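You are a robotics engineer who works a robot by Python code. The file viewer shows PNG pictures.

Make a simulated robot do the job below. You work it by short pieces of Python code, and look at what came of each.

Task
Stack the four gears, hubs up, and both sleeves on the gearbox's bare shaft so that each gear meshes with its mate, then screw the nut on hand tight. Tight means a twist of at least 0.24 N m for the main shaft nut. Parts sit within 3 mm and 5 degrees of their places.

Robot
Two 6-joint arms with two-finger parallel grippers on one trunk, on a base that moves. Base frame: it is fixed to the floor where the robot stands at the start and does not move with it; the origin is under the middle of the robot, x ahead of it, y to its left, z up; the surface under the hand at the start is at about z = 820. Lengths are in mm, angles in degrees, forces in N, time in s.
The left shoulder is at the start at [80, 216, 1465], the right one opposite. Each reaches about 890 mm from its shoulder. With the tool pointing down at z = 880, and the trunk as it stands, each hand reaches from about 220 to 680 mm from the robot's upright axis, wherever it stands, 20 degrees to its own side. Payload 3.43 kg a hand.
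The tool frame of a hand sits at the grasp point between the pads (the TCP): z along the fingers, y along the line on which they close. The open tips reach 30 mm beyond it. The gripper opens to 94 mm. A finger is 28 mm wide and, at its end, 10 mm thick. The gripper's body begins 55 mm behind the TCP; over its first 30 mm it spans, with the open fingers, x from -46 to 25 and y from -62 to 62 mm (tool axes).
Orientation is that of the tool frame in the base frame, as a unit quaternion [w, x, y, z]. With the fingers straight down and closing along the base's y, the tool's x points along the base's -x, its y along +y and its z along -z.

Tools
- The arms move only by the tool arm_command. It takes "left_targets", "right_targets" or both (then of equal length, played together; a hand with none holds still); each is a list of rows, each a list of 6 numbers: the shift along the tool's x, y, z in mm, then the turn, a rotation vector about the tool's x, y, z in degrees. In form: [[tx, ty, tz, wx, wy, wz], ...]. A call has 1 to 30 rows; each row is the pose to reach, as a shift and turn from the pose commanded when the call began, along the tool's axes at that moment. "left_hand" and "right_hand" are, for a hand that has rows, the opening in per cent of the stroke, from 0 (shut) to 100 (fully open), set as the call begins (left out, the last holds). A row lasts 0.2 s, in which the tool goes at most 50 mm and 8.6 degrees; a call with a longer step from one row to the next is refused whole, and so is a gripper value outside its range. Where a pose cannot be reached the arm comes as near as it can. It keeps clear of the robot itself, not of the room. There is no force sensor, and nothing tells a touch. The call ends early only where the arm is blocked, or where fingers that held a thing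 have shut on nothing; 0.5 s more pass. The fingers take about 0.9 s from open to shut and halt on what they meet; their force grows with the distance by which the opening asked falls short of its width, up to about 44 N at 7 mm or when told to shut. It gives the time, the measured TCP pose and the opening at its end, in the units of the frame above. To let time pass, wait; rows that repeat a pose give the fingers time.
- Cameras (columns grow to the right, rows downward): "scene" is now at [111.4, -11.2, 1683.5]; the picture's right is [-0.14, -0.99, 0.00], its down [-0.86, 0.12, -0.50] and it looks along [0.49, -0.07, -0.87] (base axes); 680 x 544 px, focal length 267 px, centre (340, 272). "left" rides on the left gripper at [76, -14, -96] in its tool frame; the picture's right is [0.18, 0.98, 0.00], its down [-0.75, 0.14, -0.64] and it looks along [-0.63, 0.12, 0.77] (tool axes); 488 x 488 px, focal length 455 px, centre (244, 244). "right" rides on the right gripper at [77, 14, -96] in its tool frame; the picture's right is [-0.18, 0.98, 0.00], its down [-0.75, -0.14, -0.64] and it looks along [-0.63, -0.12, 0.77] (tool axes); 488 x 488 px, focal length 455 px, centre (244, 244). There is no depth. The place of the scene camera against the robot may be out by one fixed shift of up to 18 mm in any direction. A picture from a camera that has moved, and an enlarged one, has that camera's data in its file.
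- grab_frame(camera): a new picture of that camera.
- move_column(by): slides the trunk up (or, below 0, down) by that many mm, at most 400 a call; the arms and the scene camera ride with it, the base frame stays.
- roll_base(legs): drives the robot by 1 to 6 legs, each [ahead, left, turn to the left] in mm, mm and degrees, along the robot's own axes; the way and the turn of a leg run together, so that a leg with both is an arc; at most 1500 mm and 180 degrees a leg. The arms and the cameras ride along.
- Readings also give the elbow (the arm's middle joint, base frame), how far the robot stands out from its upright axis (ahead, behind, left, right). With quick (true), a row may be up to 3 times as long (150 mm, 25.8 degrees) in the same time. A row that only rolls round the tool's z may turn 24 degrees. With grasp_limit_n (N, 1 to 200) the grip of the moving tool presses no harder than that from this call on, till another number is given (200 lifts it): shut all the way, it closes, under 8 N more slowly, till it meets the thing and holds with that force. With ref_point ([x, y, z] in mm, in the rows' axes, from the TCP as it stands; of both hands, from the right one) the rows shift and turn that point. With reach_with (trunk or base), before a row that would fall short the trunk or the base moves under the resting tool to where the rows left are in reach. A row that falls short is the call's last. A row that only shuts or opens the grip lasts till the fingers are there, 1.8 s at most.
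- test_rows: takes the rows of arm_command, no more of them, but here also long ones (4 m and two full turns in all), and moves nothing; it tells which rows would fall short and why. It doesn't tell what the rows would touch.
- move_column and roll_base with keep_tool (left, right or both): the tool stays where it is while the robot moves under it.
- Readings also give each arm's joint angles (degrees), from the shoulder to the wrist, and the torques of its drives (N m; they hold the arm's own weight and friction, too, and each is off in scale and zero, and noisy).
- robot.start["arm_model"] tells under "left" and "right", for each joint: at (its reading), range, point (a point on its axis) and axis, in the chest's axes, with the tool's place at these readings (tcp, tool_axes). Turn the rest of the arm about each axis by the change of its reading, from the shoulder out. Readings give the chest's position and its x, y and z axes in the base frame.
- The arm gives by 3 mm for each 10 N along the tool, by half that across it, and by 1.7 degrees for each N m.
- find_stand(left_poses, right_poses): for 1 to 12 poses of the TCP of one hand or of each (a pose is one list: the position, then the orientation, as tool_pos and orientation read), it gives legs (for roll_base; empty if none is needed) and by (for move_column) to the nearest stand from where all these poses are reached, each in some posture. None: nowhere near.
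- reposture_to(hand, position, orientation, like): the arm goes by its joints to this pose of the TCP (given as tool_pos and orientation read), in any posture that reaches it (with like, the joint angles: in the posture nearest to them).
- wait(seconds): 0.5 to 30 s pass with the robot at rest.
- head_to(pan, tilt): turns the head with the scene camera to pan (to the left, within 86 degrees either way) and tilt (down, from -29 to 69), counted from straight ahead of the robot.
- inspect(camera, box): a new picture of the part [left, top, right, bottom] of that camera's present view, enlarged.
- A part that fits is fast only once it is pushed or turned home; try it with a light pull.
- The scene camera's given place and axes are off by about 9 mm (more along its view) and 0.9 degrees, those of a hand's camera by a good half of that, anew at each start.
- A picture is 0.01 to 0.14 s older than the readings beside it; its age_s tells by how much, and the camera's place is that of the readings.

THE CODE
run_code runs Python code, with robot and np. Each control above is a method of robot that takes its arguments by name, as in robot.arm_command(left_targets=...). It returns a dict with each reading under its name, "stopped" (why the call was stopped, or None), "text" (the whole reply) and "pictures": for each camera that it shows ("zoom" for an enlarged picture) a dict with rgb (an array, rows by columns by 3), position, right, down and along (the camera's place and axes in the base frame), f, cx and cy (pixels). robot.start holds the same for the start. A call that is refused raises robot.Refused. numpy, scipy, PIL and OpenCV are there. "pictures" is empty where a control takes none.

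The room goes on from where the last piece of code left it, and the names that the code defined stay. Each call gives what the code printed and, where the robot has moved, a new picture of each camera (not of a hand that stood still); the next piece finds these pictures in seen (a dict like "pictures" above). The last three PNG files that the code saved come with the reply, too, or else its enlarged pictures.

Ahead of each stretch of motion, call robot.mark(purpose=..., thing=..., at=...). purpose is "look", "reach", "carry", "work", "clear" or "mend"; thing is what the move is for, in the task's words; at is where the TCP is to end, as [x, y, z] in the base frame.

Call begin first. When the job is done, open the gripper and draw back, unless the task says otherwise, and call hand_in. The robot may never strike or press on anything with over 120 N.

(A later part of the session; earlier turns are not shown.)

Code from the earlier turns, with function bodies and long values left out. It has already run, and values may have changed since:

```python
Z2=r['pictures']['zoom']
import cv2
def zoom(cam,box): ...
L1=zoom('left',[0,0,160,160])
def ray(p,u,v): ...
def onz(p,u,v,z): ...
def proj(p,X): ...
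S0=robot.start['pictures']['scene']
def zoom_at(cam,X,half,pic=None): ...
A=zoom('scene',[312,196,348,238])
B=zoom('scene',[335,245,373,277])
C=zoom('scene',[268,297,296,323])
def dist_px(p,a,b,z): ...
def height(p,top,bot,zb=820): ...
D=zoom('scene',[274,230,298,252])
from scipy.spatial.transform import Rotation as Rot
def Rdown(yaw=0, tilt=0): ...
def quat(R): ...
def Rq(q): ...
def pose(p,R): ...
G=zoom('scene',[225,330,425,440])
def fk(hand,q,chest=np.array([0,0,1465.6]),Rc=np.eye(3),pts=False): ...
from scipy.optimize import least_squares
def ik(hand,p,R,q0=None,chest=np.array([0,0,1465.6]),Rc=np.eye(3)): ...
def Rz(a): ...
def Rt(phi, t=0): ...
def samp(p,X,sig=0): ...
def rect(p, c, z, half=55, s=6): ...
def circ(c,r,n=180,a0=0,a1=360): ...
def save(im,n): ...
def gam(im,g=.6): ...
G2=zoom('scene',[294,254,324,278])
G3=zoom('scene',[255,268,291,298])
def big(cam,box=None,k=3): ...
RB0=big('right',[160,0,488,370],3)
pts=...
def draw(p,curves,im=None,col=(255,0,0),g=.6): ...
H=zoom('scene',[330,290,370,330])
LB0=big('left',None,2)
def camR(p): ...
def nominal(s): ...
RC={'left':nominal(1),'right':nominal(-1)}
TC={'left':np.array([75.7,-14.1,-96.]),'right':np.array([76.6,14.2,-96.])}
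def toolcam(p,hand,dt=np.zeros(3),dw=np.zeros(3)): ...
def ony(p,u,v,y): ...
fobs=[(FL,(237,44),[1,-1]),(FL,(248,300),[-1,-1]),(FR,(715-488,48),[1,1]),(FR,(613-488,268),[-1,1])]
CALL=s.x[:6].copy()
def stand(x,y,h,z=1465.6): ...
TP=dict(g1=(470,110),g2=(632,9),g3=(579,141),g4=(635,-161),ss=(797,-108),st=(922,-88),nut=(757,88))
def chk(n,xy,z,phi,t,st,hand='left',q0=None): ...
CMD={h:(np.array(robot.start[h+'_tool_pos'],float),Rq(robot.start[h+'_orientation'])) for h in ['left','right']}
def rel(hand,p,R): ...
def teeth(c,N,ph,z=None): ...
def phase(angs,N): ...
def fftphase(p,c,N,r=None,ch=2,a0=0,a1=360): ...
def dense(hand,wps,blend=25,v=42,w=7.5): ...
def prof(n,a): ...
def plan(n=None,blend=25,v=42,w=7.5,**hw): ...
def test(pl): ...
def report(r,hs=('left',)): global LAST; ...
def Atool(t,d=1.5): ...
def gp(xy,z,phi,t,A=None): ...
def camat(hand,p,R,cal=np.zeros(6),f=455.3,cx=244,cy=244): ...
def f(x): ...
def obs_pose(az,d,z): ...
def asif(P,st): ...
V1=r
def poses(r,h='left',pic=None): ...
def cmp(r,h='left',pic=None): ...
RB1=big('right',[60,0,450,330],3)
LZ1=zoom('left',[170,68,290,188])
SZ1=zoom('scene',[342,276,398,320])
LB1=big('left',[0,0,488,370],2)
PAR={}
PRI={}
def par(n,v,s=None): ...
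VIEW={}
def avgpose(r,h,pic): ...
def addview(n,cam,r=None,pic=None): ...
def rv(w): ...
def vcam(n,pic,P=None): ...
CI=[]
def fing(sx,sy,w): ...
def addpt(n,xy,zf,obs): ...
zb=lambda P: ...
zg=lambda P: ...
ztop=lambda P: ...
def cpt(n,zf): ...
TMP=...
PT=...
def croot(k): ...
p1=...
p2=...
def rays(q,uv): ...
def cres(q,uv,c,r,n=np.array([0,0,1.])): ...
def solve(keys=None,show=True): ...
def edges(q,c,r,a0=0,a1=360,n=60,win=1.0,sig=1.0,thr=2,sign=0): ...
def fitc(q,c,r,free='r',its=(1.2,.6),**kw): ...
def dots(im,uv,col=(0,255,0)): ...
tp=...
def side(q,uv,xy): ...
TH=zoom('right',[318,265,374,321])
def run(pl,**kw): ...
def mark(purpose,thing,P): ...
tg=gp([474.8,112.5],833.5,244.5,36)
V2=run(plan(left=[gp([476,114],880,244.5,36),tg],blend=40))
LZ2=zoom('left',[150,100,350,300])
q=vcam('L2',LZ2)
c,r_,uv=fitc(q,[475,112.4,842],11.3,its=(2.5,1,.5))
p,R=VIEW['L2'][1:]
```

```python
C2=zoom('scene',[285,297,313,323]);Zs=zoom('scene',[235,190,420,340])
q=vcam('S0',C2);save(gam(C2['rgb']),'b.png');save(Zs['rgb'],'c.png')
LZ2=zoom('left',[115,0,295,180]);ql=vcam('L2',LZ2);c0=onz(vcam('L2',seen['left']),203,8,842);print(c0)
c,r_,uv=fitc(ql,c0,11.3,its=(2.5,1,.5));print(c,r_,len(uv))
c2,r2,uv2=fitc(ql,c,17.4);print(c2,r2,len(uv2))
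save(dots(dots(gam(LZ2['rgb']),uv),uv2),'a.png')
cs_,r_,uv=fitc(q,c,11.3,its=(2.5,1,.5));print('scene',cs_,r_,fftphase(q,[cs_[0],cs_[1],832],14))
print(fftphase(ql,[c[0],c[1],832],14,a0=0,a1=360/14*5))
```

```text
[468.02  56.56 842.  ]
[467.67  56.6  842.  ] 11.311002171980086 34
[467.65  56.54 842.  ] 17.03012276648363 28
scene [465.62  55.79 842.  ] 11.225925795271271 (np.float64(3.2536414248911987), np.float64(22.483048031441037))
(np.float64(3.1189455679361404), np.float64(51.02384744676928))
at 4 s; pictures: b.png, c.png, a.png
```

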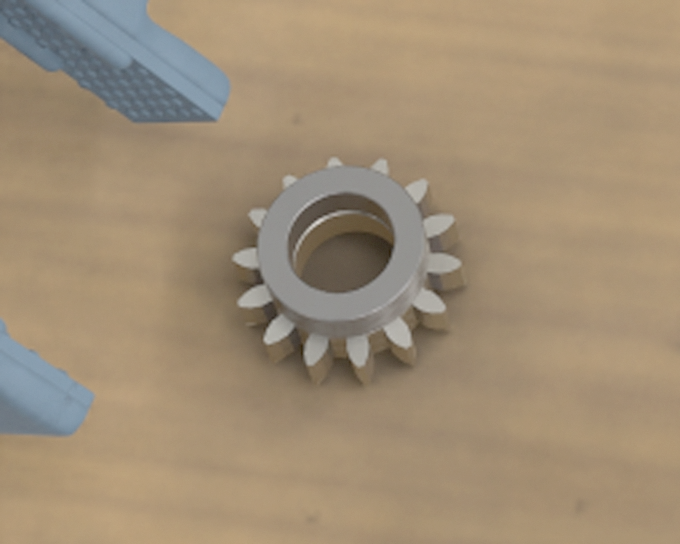

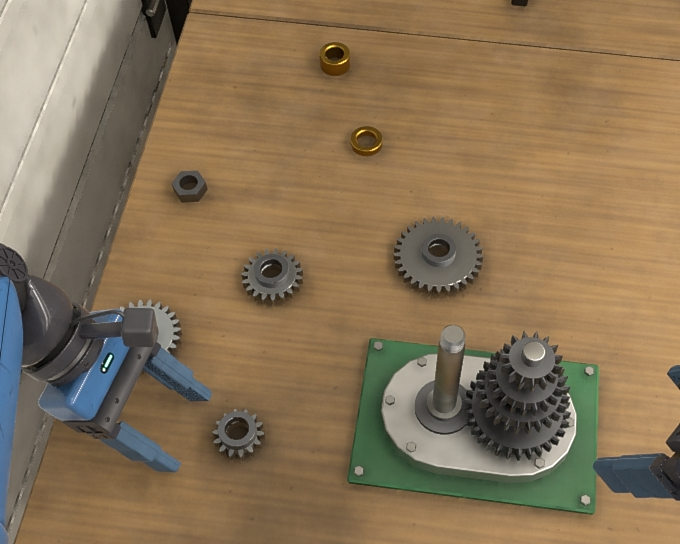

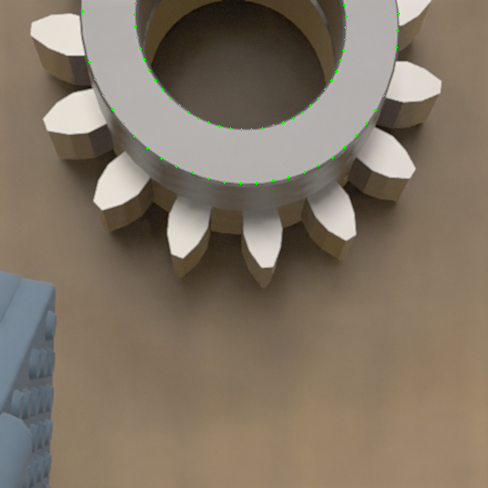

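```python
tg=gp([466.9,57.5],833.8,247.5,36)
mark('reach','smallest gear',tg)
V3=run(plan(left=[gp([473,85],843,246,36),tg],blend=30,v=30));cmp(V3)
addview('L3','left',V3,V3['pictures']['left'])
LZ3=zoom('left',[140,105,340,305])
q=vcam('L3',LZ3);c,r_,uv=fitc(q,[467.3,57,842],11.3,its=(2.5,1,.5));print(c,r_);c2,r2,uv2=fitc(q,c,17.2);print(c2,r2)
p,R=VIEW['L3'][1:];print('A',p+R@Atool(36))
save(dots(dots(gam(LZ3['rgb']),uv),uv2),'a.png')
```

```text
left t 5.3 pos [470.4  65.2 864.9] err [ 0.43  0.3  -1.25] [-0.    0.04  0.2 ] w 62.1 
  q [-5.1, 15.4, 0.0, 64.3, 34.0, -91.5, 70.0] tau [0.44, 18.87, -0.23, 8.3, 0.89, -0.1, -0.04] chest [0.3, 0.3, 1465.6]
read [ 0.43  0.3  -1.25] [-0.    0.04  0.2 ]
pic [1.29 0.36 0.73] [0.27 0.   0.31]
fk [0.48 1.16 0.7 ] [ 0.16 -0.07  0.11]
[467.4   55.92 842.  ] 11.310909268309878
[467.44  55.95 842.  ] 17.199464656956792
A [467.78  57.89 833.52]
at 5 s; pictures: scene, left, a.png
```

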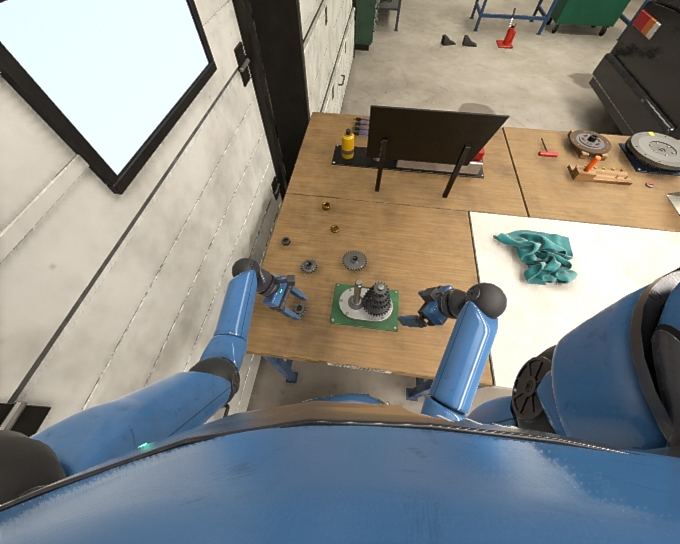

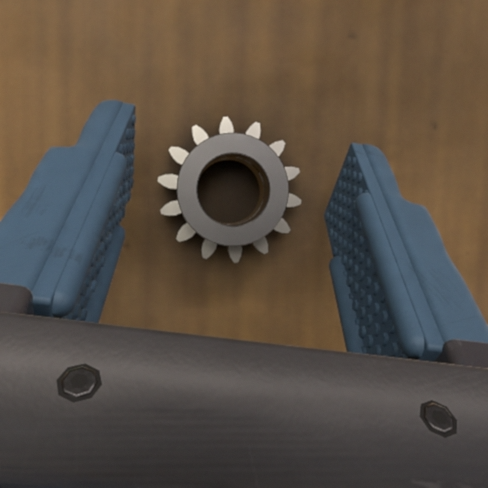

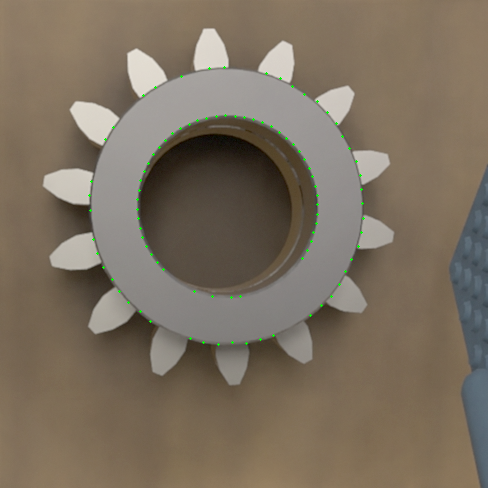

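```python
tp=np.array([onz(q,*uv,832) for uv in [(43,182),(394,237),(208,28),(235,385),(288,42),(157,374),(132,51),(309,361),(72,105),(365,309),(352,89),(91,330)]]);print(tp.mean(0),np.linalg.norm(tp-tp.mean(0),axis=1).mean(),q['position'])
print(fftphase(q,tp.mean(0),14))
S3=zoom('scene',[280,288,320,322]);save(gam(S3['rgb']),'a.png')
```

```text
[467.38  55.9  832.  ] 23.846150029230568 [480.59  57.41 981.48]
(np.float64(3.1904837405324082), np.float64(30.618056866061398))
at 5 s; pictures: a.png
```

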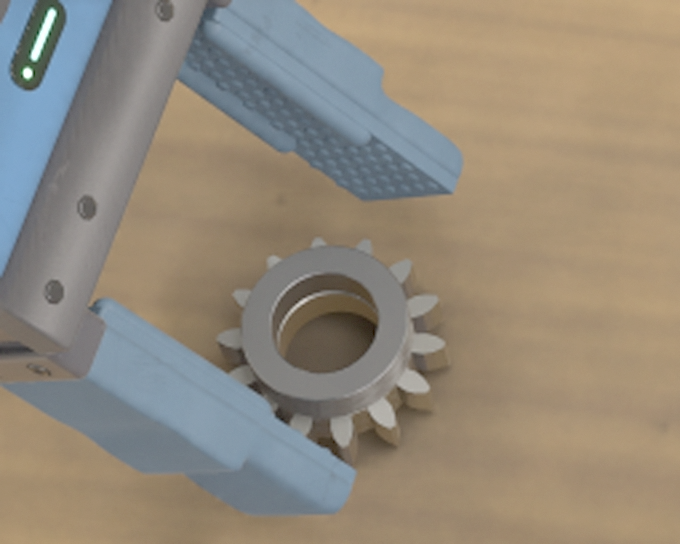

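```python
tg=gp([466.6,56.1],833.1,247.5,36)
mark('reach','smallest gear',tg)
V4=run({'left':[tg,tg]},left_hand=0,grasp_limit_n=28);cmp(V4)
addview('L4','left',V4,V4['pictures']['left'])
LZ4=zoom('left',[140,105,340,305])
q=vcam('L4',LZ4);c,r_,uv=fitc(q,[467.3,56,842],11.3,its=(2.5,1,.5));print(c,r_)
p,R=VIEW['L4'][1:];print('A',p+R@Atool(36),fftphase(q,[c[0],c[1],831.5],14))
save(dots(gam(LZ4['rgb']),uv),'a.png')
```

```text
left t 6.7 pos [469.7  64.2 865. ] err [ 0.03  0.7  -0.45] [0.24 0.07 0.16] w 34.6 
  q [-5.3, 15.4, 0.0, 64.1, 34.0, -91.2, 70.2] tau [-0.34, 20.74, -0.19, 8.13, 0.95, -0.21, -0.04] chest [0.3, 0.3, 1465.6]
read [ 0.03  0.7  -0.45] [0.24 0.07 0.16]
pic [ 0.84 -0.09 -1.77] [0.15 0.08 0.24]
fk [0.4  1.18 0.25] [ 0.23 -0.02  0.24]
[467.1   56.25 842.  ] 11.266932346042907
A [467.02  56.51 831.97] (np.float64(3.3124066958751226), np.float64(15.699476607908764))
at 7 s; pictures: scene, left, a.png
```

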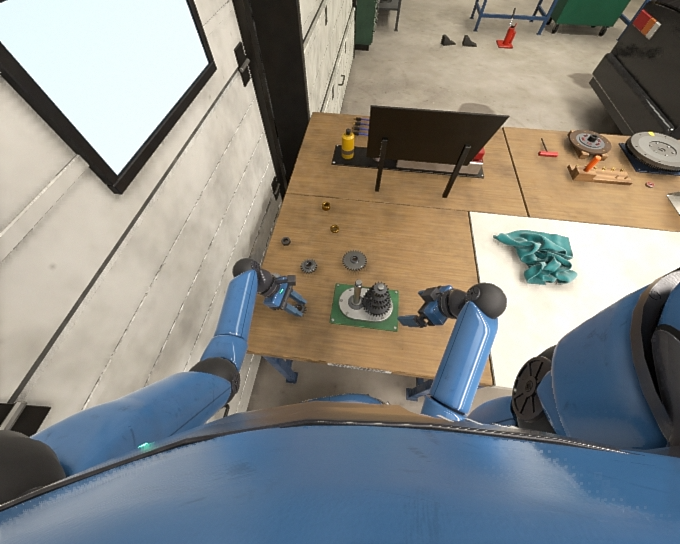

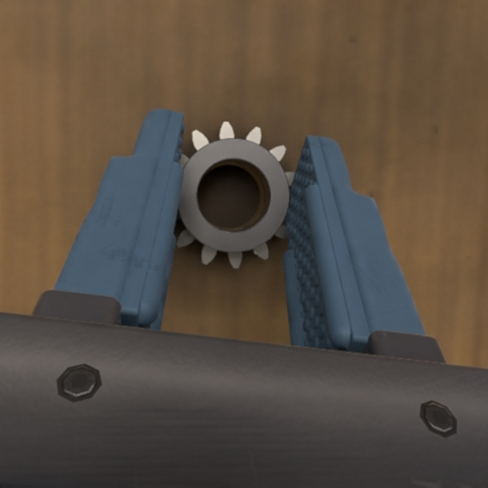

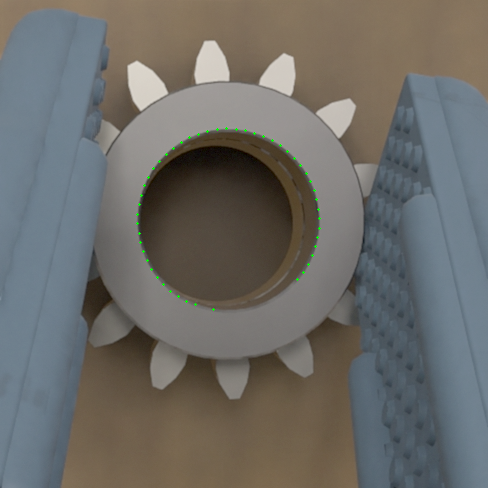

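```python
tg=gp([458.3,-135.2],1012,254.6,36)
mark('carry','smallest gear',tg)
V5=run(plan(left=[gp([466,52],880,248,36),gp([461,-65],1024,253,36),tg],blend=50));cmp(V5)
addview('L5','left',V5,V5['pictures']['left'])
LZ5=zoom('left',[140,105,340,305])
save(np.hstack([gam(LZ4['rgb']),gam(LZ5['rgb'])]),'a.png')
S5=zoom('scene',[335,262,385,302]);save(gam(S5['rgb']),'b.png')
R5=zoom('right',[290,220,410,340]);save(gam(R5['rgb'])[::-1,::-1],'c.png')
```

```text
left t 9.3 pos [ 461.5 -126.8 1042.6] err [ 1.07  0.68 -1.75] [ 0.19 -0.04 -0.14] w 34.2 
  q [-28.7, 20.2, 0.0, 89.5, 35.1, -98.4, 112.0] tau [0.51, 22.6, -0.21, 9.67, 1.03, 0.4, -0.09] chest [0.3, 0.3, 1465.6]
read [ 1.07  0.68 -1.75] [ 0.19 -0.04 -0.14]
pic [2.49 1.06 0.19] [ 0.19 -0.12  0.08]
fk [1.47 1.43 0.05] [ 0.18 -0.18 -0.07]
at 9 s; pictures: scene, left, a.png, b.png, c.png
```

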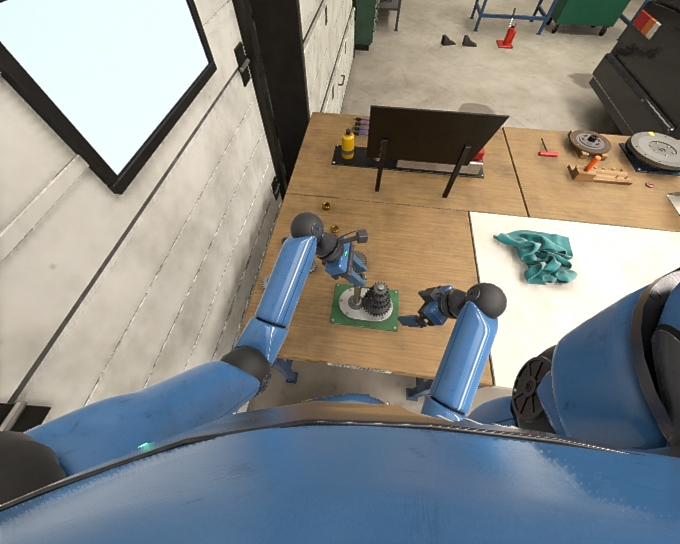

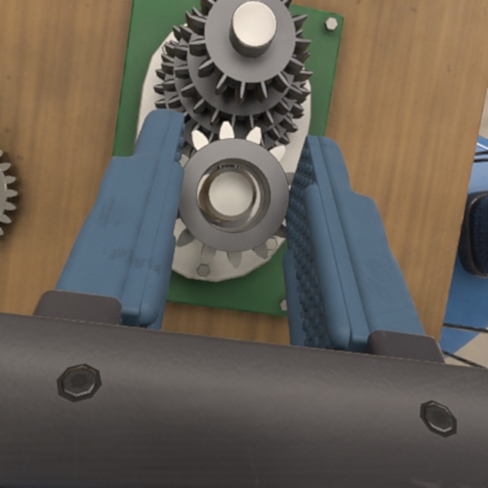

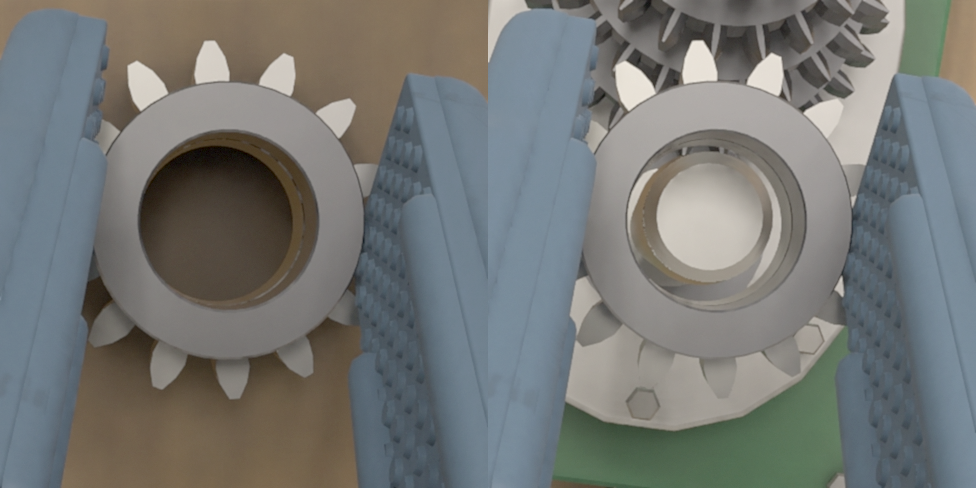

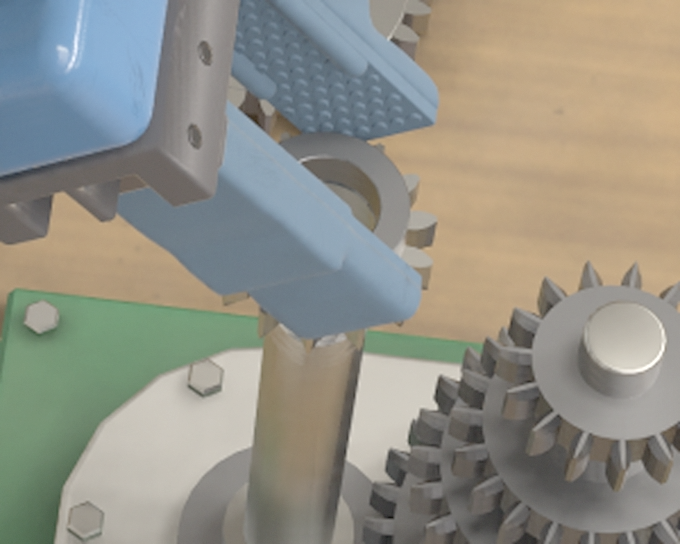

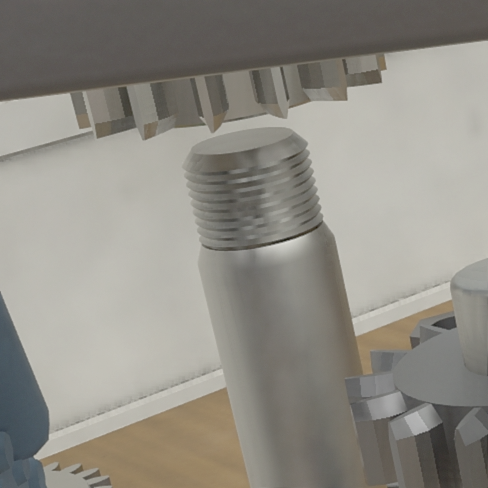

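```python
def align(v,pic,hz,rb=11.3,t=36,zs=991,rs=7.9):
    q=vcam(v,pic);p,R=VIEW[v][1:];Aw=p+R@Atool(t)
    c,r_,uv=fitc(q,Aw+[0,0,hz],rb,its=(2,1,.5))
    c2,r2,uv2=fitc(q,[*PAR['ms'],zs],rs,its=(1.5,.8,.5),sign=-1)
    print('A',Aw,'part',c,r_,len(uv),'shaft',c2,r2,len(uv2),'move by',(c2-c)[:2])
    save(dots(dots(gam(pic['rgb'],.8),uv),uv2,(255,0,0)),'a.png');return c,c2
c,c2=align('L5',LZ5,10)
q=vcam('L5',LZ5);tp=np.array([onz(q,*uv,c[2]-10) for uv in [(209,40),(288,55),(132,63),(353,102)]])-c;print(np.degrees(np.arctan2(tp[:,1],tp[:,0]))%360)
LC5=zoom('left',[150,0,330,180]);q=vcam('L5',LC5);cc,rc_,uv=fitc(q,[*PAR['cs'],967],18.7,its=(2,1,.5));print(cc,rc_,np.degrees(np.arctan2(*(cc-c2)[1::-1]))%360,np.linalg.norm((cc-c2)[:2]))
save(dots(draw(q,[teeth([*cc[:2],z+2],N,74.65) for z,N in zip(PAR['zc'],[30,25,20,15])]),uv),'b.png')
LBs=zoom('left',[268,150,488,370]);save(gam(LBs['rgb']),'c.png')
```

```text
A [ 460.12 -134.22 1011.19] part [ 460.24 -134.42 1021.19] 11.318142233249059 49 shaft [ 458.51 -135.47  991.  ] 8.010626255274124 58 move by [-1.73 -1.05]
[267.33 241.64 292.84 215.8 ]
[ 440.62 -199.08  967.  ] 18.814578423306983 254.29272954950812 66.07188023973178
at 9 s; pictures: a.png, b.png, c.png
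```

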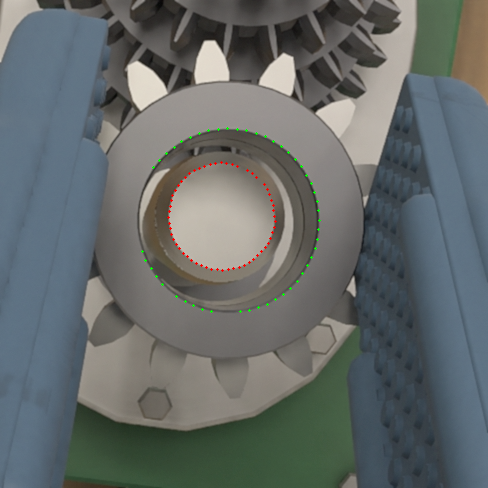

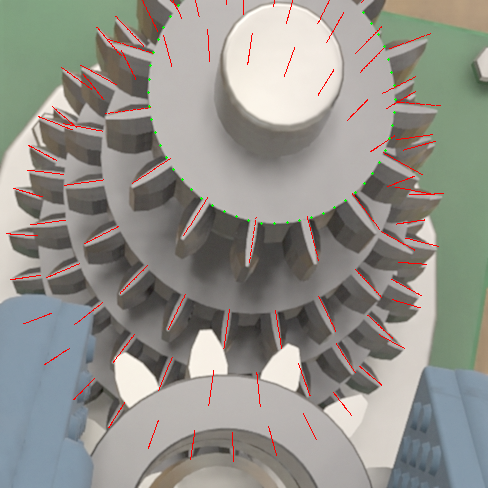

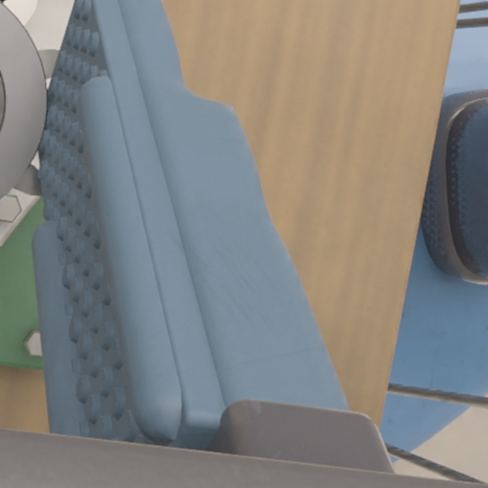

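```python
XY=np.array([456.8,-136.1])
rows=[gp(XY,z,254.6,36) for z in [1009,1005,1000,993,984,972,957,941,925,910,898,891,889]]
mark('carry','smallest gear',gp(XY,871,254.6,36))
V6=run({'left':rows});cmp(V6)
addview('L6','left',V6,V6['pictures']['left'])
LZ6=zoom('left',[140,20,380,300])
save(gam(LZ6['rgb']),'a.png')
S6=zoom('scene',[335,280,385,320]);save(gam(S6['rgb']),'b.png')
R6=zoom('right',[220,80,470,330]);save(gam(R6['rgb'])[::-1,::-1],'c.png')
```

```text
left t 12.1 pos [ 460.6 -128.1  922.5] err [1.67 0.28 1.15] [ 0.14 -0.21 -0.18] w 34.2 
  q [-29.0, 19.1, 0.0, 69.3, 35.1, -80.6, 100.1] tau [-2.35, 21.76, -0.17, 8.66, 1.51, -0.06, -0.05] chest [0.9, 1.9, 1465.7]
read [1.67 0.28 1.15] [ 0.14 -0.21 -0.18]
pic [1.57 0.06 1.29] [ 0.27 -0.19 -0.07]
fk [1.51 2.19 1.9 ] [ 0.16 -0.24  0.06]
at 12 s; pictures: scene, left, a.png, b.png, c.png
```

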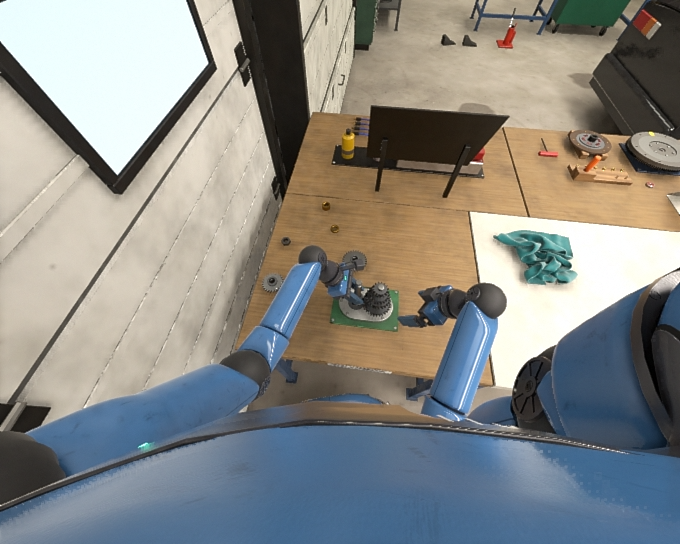

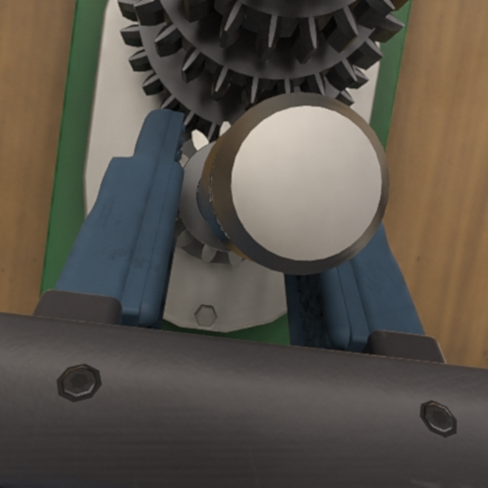

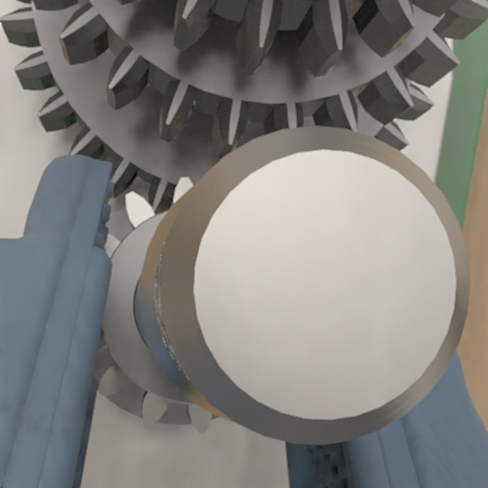

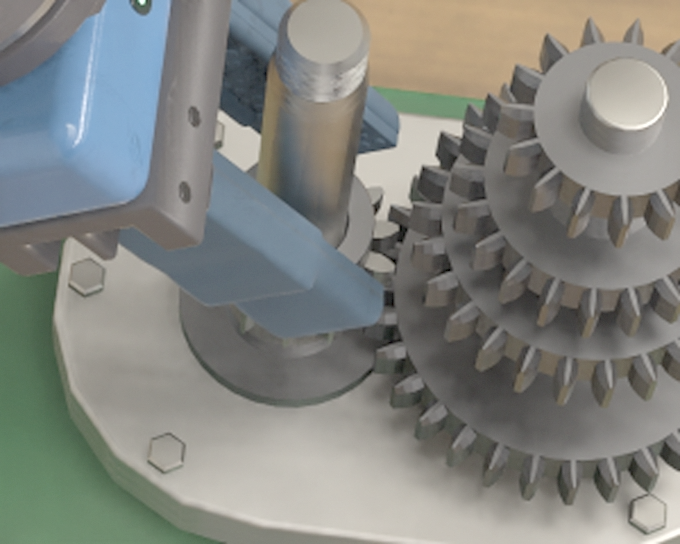

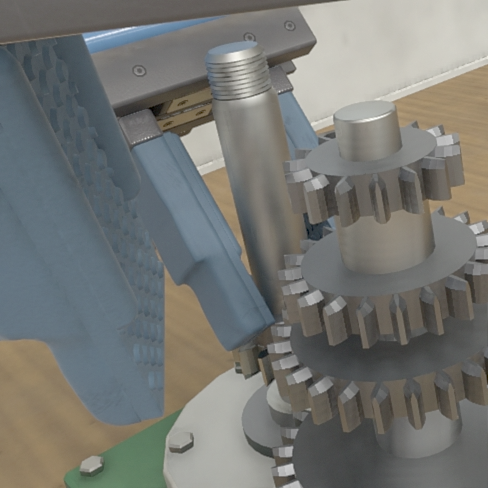

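```python
XY=np.array([457.4,-135.0])
rows=[gp(XY,z,254.6,36) for z in [886,882,878,874,871.5,870.5]]
V7=run({'left':rows});cmp(V7)
addview('L7','left',V7,V7['pictures']['left'])
p,R=VIEW['L7'][1:];print('A',p+R@Atool(36))
S7=zoom('scene',[335,280,385,320]);save(gam(S7['rgb']),'b.png')
R7=zoom('right',[270,70,410,210]);save(gam(R7['rgb'])[::-1,::-1],'c.png')
```

```text
left t 13.5 pos [ 460.5 -127.   904.4] err [0.97 0.28 1.55] [ 0.08 -0.07 -0.05] w 34.2 
  q [-28.8, 20.0, 0.0, 64.7, 35.7, -77.9, 97.7] tau [0.73, 21.06, -0.21, 7.82, 0.53, 0.35, -0.1] chest [0.2, 0.8, 1463.8]
read [0.97 0.28 1.55] [ 0.08 -0.07 -0.05]
pic [ 1.97 -0.59  3.13] [0.21 0.04 0.03]
fk [2.   0.6  1.31] [ 0.08 -0.09 -0.08]
A [ 458.88 -135.07  872.82]
at 14 s; pictures: scene, left, b.png, c.png
```

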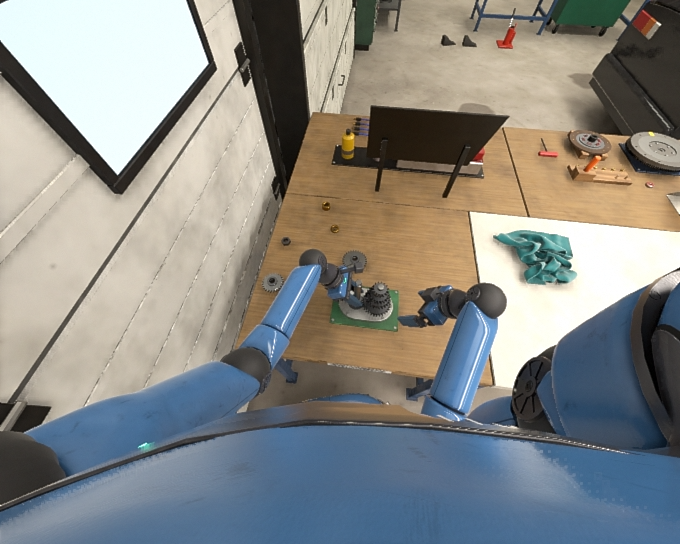

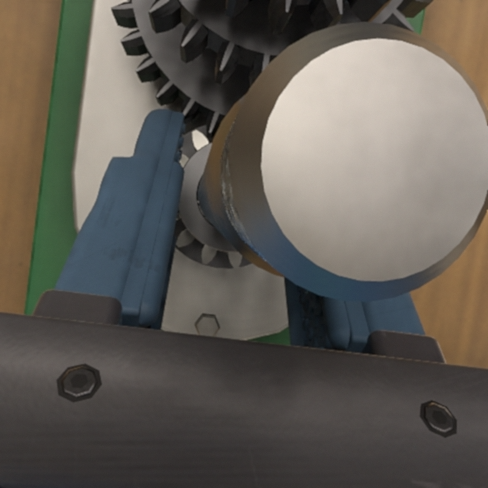

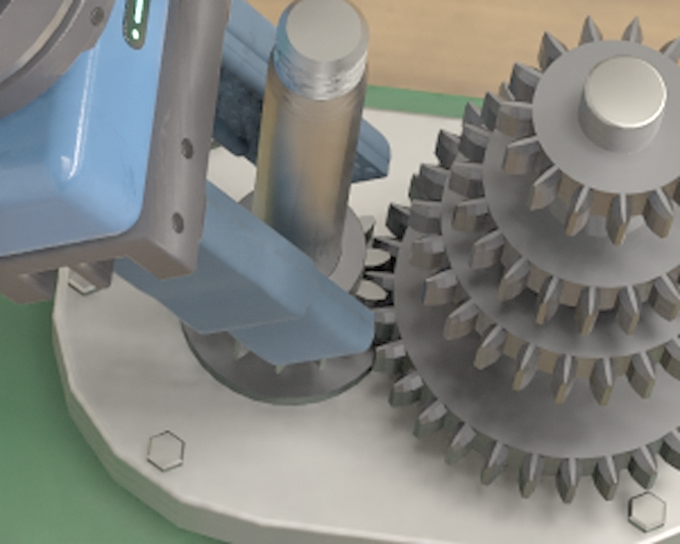

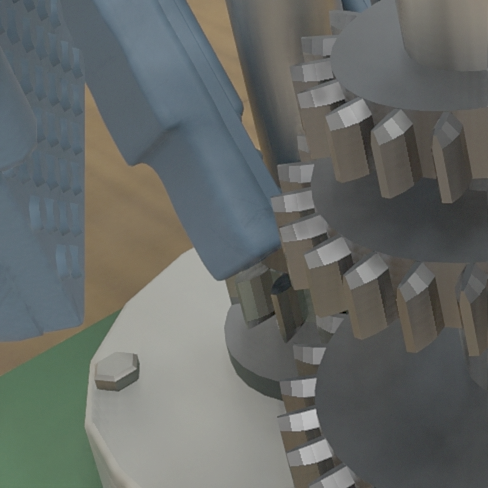

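```python
GB=zoom('scene',[265,350,445,430]);q=vcam('S0',GB);save(gam(GB['rgb']),'a.png')
qg=vcam('S0',G)
for uv in [(207,262),(243,267),(248,230),(617,283),(616,322)]: print('foot',onz(qg,*uv,0))
for uv in [(265,330),(355,311),(430,301),(490,304),(555,332)]: print('base',onz(qg,*uv,200),onz(qg,*uv,300),onz(qg,*uv,400))
GC=zoom('scene',[305,385,405,415]);save(gam(GC['rgb']),'b.png')
ql=vcam('L5',LBs)
for uv in [(395,462),(470,408),(390,388),(488,402),(385,450),(450,485),(425,230),(445,100),(480,283),(488,92),(460,20)]: print(uv,onz(ql,*uv,0),onz(ql,*uv,250),onz(ql,*uv,400))
```

```text
foot [377.83 246.56   0.  ]
foot [361.38 185.79   0.  ]
foot [420.47 173.79   0.  ]
foot [ 249.11 -442.78    0.  ]
foot [ 190.86 -425.43    0.  ]
base [240.48 133.   200.  ] [231.28 121.97 300.  ] [222.08 110.94 400.  ]
base [247.6  -0.2 200. ] [237.92  -2.2  300.  ] [228.24  -4.19 400.  ]
base [ 245.81 -111.98  200.  ] [ 236.25 -106.38  300.  ] [ 226.69 -100.79  400.  ]
base [ 229.64 -199.39  200.  ] [ 221.18 -187.86  300.  ] [ 212.72 -176.34  400.  ]
base [ 179.91 -286.33  200.  ] [ 174.82 -268.9   300.  ] [ 169.73 -251.48  400.  ]
(395, 462) [-162.94  370.23    0.  ] [-25.87 261.63 250.  ] [ 56.37 196.46 400.  ]
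(470, 408) [-266.74  316.38    0.  ] [-107.28  219.39  250.  ] [-11.61 161.19 400.  ]
(390, 388) [-163.79  275.19    0.  ] [-26.54 187.08 250.  ] [ 55.82 134.22 400.  ]
(488, 402) [-291.16  312.31    0.  ] [-126.43  216.19  250.  ] [-27.6  158.53 400.  ]
(385, 450) [-151.1   352.85    0.  ] [-16.58 247.99 250.  ] [ 64.13 185.08 400.  ]
(450, 485) [-233.12  411.37    0.  ] [-80.92 293.9  250.  ] [ 10.41 223.41 400.  ]
(425, 230) [-224.2    84.62    0.  ] [-73.92  37.61 250.  ] [ 16.25   9.41 400.  ]
(445, 100) [-261.68  -70.56    0.  ] [-103.32  -84.1   250.  ] [ -8.3  -92.22 400.  ]
(480, 283) [-291.04  160.04    0.  ] [-126.35   96.77  250.  ] [-27.53  58.81 400.  ]
(488, 92) [-317.79  -73.77    0.  ] [-147.32  -86.61  250.  ] [-45.04 -94.32 400.  ]
(460, 20) [-287.84 -164.23    0.  ] [-123.83 -157.57  250.  ] [ -25.43 -153.57  400.  ]
at 14 s; pictures: a.png, b.png
```

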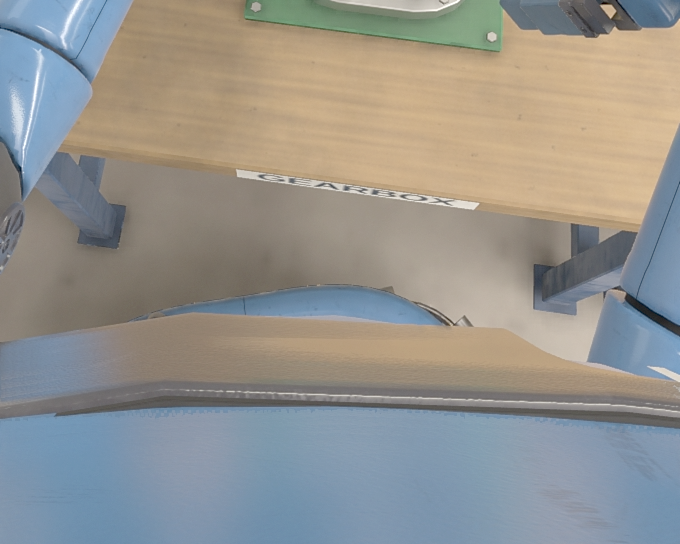

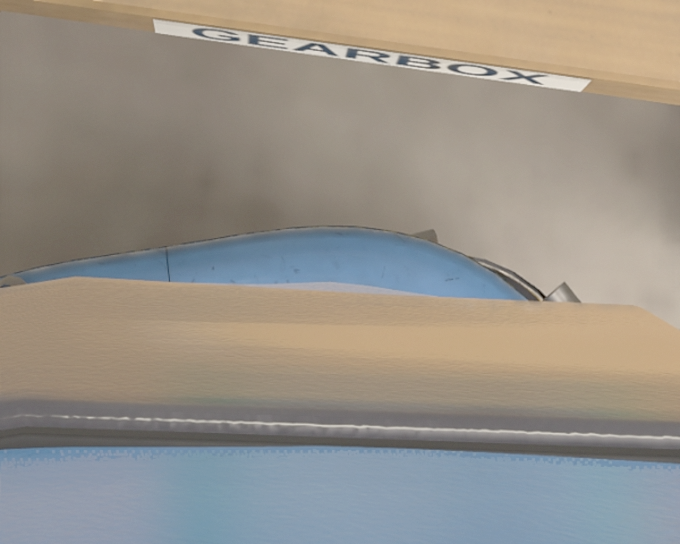

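```python
qg=vcam('S0',GC)
for uv in [(565,283),(580,300),(432,230)]: X=onz(qg,*uv,90);print(X,np.linalg.norm(X[:2]))
ST=stand(85,-70,-30)
q,e=ik('right',*CMD['right'],**ST);print(q.round(),round(e),robot.test_rows(right_targets=[rel('right',*asif(CMD['right'],ST))])['text'][:130])
tg=gp([560,-80],965,275,36)
mark('clear','smallest gear',tg)
run({'left':[CMD['left']]},left_hand=58)
V8=run(plan(left=[gp([466,-104],905,254.6,36),gp([480,-70],940,256,36),tg],blend=40));cmp(V8)
S8=zoom('scene',[335,280,385,320]);q=vcam('S0',S8)
save(draw(q,[circ([*PAR['ms'],880],17.4,360),teeth([*PAR['ms'],870],14,241.7)]),'b.png')
```

```text
[ 190.46 -305.85   90.  ] 360.305937531389
[ 177.1  -314.76   90.  ] 361.16837875383663
[ 242.25 -209.47   90.  ] 320.2527970679108
[-17. -17.   0. 126.  25. -93. -49.] 0 every row is in reach
left t 14.3 pos [ 461.1 -127.2  902.8] err [ 1.57  0.08 -0.05] [ 0.08 -0.07 -0.05] w 54.6 
  q [-28.8, 19.9, 0.0, 64.7, 35.7, -77.8, 97.6] tau [-0.36, 21.34, -0.17, 9.05, 0.84, 0.21, -0.05] chest [-0.8, -0.3, 1465.0]
left t 16.1 pos [560.3 -73.4 998.1] err [ 1.   -1.38  0.75] [-0.04  0.34 -0.  ] w 54.6 
  q [-19.7, 23.8, 0.0, 75.5, 32.6, -83.7, 115.8] tau [-0.05, 23.45, -0.19, 9.46, 0.8, 0.46, -0.09] chest [-1.2, 0.0, 1465.0]
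read [ 1.   -1.38  0.75] [-0.04  0.34 -0.  ]
pic [ 2.23 -1.21  0.27] [-0.08  0.33  0.12]
fk [-0.34 -0.95  0.34] [-0.06  0.25  0.14]
at 16 s; pictures: scene, left, b.png
```

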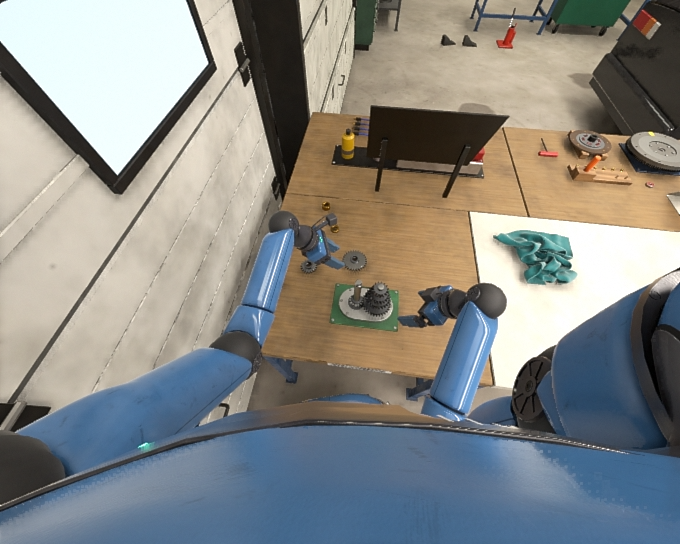

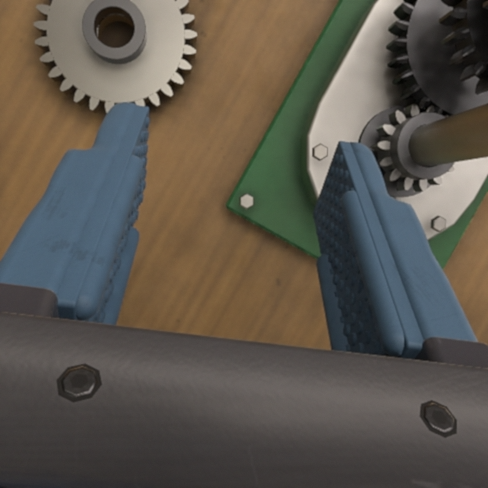

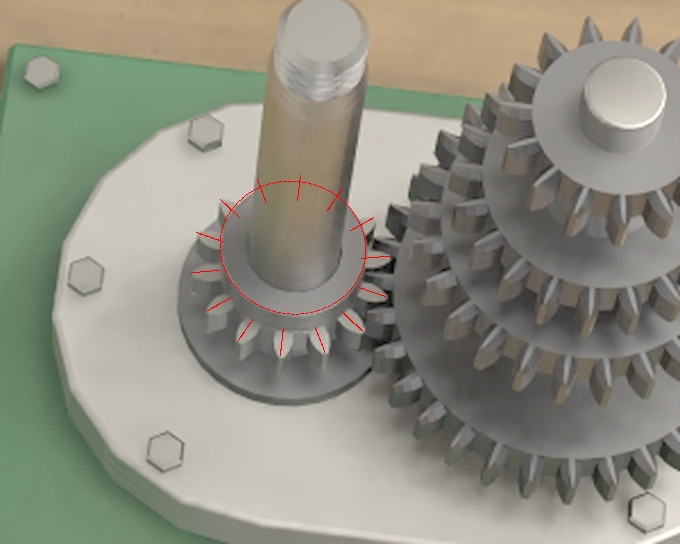

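```python
addview('L8','left',V8,V8['pictures']['left']);LB8=big('left',[0,0,488,300],2)
mark('reach','tall sleeve',gp(PAR['st'],827,320,36))
V9=robot.roll_base(legs=[[100,-54,-30]],keep_tool='both');report(V9,['left','right']);print(V9['text'])
```

```text
left t 21.1 pos [556.5 -69.1 997.7] err [-2.8   2.92  0.35] [-0.31  0.1   0.08] w 54.6 
  q [25.5, -9.3, 0.0, 117.0, 36.1, -99.0, 107.9] tau [-0.21, 9.22, -0.22, 8.7, 0.82, 0.3, -0.05] chest [79.1, -75.7, 1465.4]
right t 21.1 pos [ 354.3 -275.9 1003.9] err [-0.7  5.2  1.1] [0.   0.23 0.16] w 94.0 
  q [-18.9, -16.4, 0.0, 126.5, 24.2, -92.2, -46.5] tau [0.42, 2.41, 0.45, 5.39, 0.46, 0.29, 0.03] chest [79.1, -75.7, 1465.4]
time_s: 21.1
left_tool_pos: [556.5, -69.1, 997.7]
left_orientation: [0.211, 0.701, -0.641, 0.229]
left_width: 54.6
left_joint angles: [25.5, -9.3, 0.0, 117.0, 36.1, -99.0, 107.9]
left_joint torques: [-0.21, 9.22, -0.22, 8.7, 0.82, 0.3, -0.05]
left_elbow: [235.5, 73.4, 1101.3]
right_tool_pos: [354.3, -275.9, 1003.9]
right_orientation: [0.231, -0.334, 0.907, 0.108]
right_width: 94.0
right_joint angles: [-18.9, -16.4, 0.0, 126.5, 24.2, -92.2, -46.5]
right_joint torques: [0.42, 2.41, 0.45, 5.39, 0.46, 0.29, 0.03]
right_elbow: [-22.9, -291.7, 1109.1]
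trunk travel left (down, up): [-796.0, 44.0]
robot x, y, heading: [78.6, -78.8, -29.7]
stands out: [459.0, 412.0, 404.0, 373.0]
chest position: [79.1, -75.7, 1465.4]
chest axes: [[0.8698, -0.4934, 0.0001], [0.4934, 0.8698, -0.0004], [0.0001, 0.0004, 1.0]]
head pan, tilt: [-7.9, 60.2]
at 21 s; pictures: scene, right, left, 179_zoom.png, 180_zoom.png, 181_zoom.png
```

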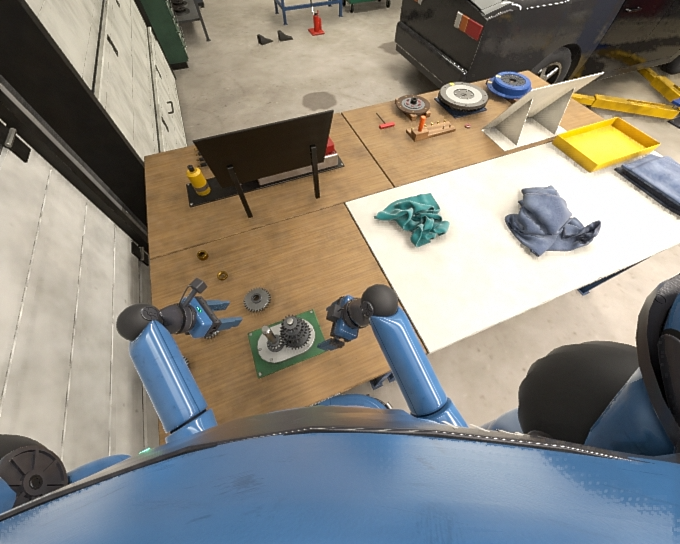

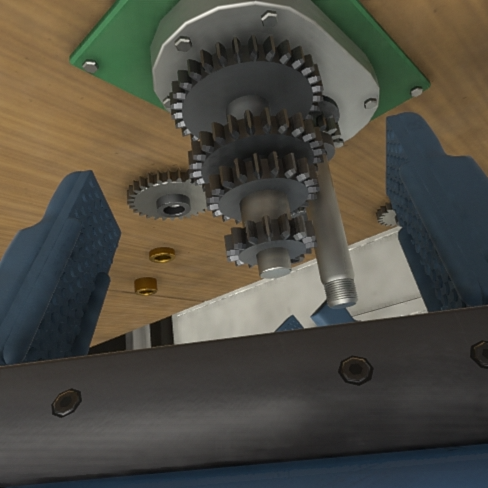

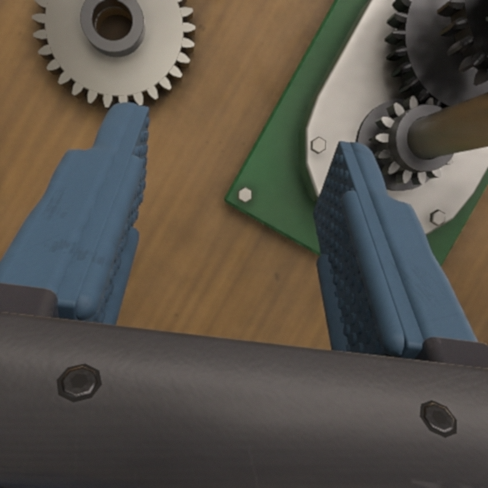

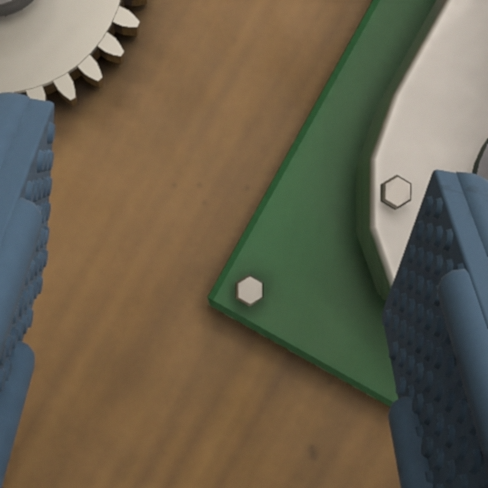

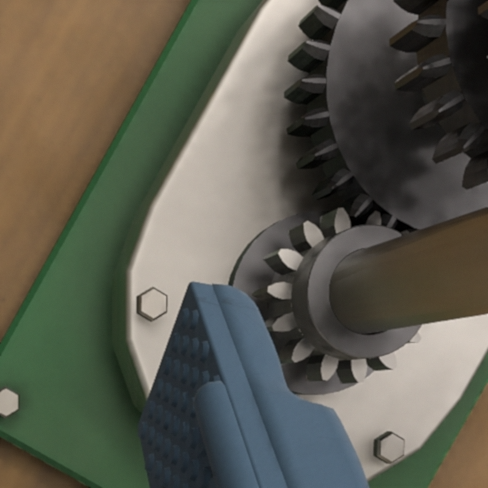

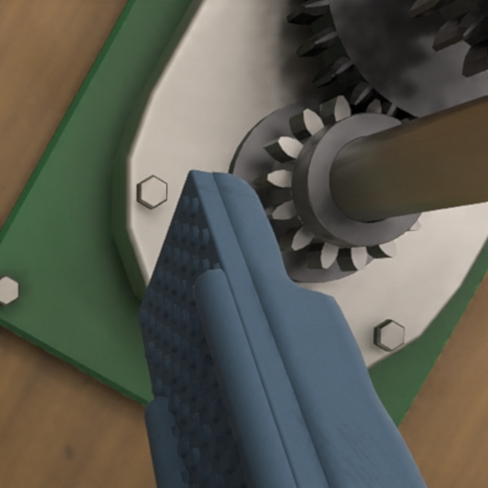

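```python
def resync(r):
    r['pictures']={h:robot.grab_frame(camera=h)['pictures'][h] for h in ['left','right']}
    for h in ['left','right']: CMD[h]=avgpose(r,h,r['pictures'][h])
    r['cmd']=dict(CMD)
resync(V9)
ST=stand(79,-77,-29.6)
for z,zz in [(955,1465),(822,1365),(822,1375)]: chk('st',PAR['st'],z,320,36,stand(79,-77,-29.6,zz))
chk('sh',PAR['ms'],1010,255,36,ST)
def column(by):
    r=robot.move_column(by=by)
    for h in CMD: CMD[h]=(CMD[h][0]+[0,0,by],CMD[h][1])
    r['cmd']=dict(CMD);report(r,['left','right']);r['pictures']={'left':robot.grab_frame(camera='left')['pictures']['left']};return r
V10=run(plan(left=[gp(PAR['st'],955,320,36)]),left_hand=64)
V11=column(-100);cmp(V11)
addview('L11','left',V11,V11['pictures']['left'])
LZ=zoom('left',[140,105,340,305]);q=vcam('L11',LZ)
c,r_,uv=fitc(q,[*PAR['st'],840],17.5,its=(4,2,1));print(c,r_,len(uv))
save(dots(gam(LZ['rgb']),uv),'a.png')
```

```text
st 955 320 36 [ 23.  39.   0.  47.  23. -56. 139.] 0.0 elbow [ 508.   40. 1205.] wrist [ 819.    2. 1143.]
st 822 320 36 [ 23.  42.   0.  35.  25. -48. 135.] 0.0 elbow [ 521.   38. 1119.] wrist [ 819.    2. 1010.]
st 822 320 36 [ 23.  43.   0.  30.  27. -45. 133.] 0.0 elbow [ 528.   37. 1137.] wrist [ 819.    2. 1010.]
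sh 1010 255 36 [  12.  -15.    0.  128.   38. -107.  106.] 0.0 elbow [ 202.   88. 1106.] wrist [ 494.   -3. 1198.]
left t 23.8 pos [917.6 -81.3 988. ] err [-0.29 -0.6   0.65] [ 0.17 -0.16 -0.04] w 60.5 
  q [21.9, 39.6, 0.0, 46.9, 21.8, -56.8, 140.5] tau [0.33, 29.6, -0.25, 9.52, 0.4, 0.61, -0.07] chest [80.6, -74.8, 1465.9]
left t 25.6 pos [917.6 -80.4 887.2] err [-0.29  0.3  -0.15] [ 0.17 -0.16 -0.04] w 60.5 
  q [21.9, 39.6, 0.0, 46.9, 21.7, -56.8, 140.5] tau [-0.05, 31.38, -0.21, 9.07, 0.57, 0.73, -0.09] chest [79.9, -76.0, 1364.2]
right t 25.6 pos [ 354.1 -277.3  902.6] err [ 0.37 -1.42 -0.82] [ 0.01  0.03 -0.03] w 94.0 
  q [-18.9, -16.4, 0.0, 126.6, 24.2, -92.3, -46.3] tau [0.88, 2.34, 0.49, 5.28, 0.51, 0.34, 0.01] chest [79.9, -76.0, 1364.2]
read [-0.29  0.3  -0.15] [ 0.17 -0.16 -0.04]
pic [ 0.99 -0.7   0.85] [ 0.21 -0.05  0.18]
fk [ 0.02 -0.01 -0.61] [ 0.28 -0.19  0.11]
[925.11 -85.9  840.  ] 17.527683481184628 48
at 26 s; pictures: scene, right, left, a.png
```

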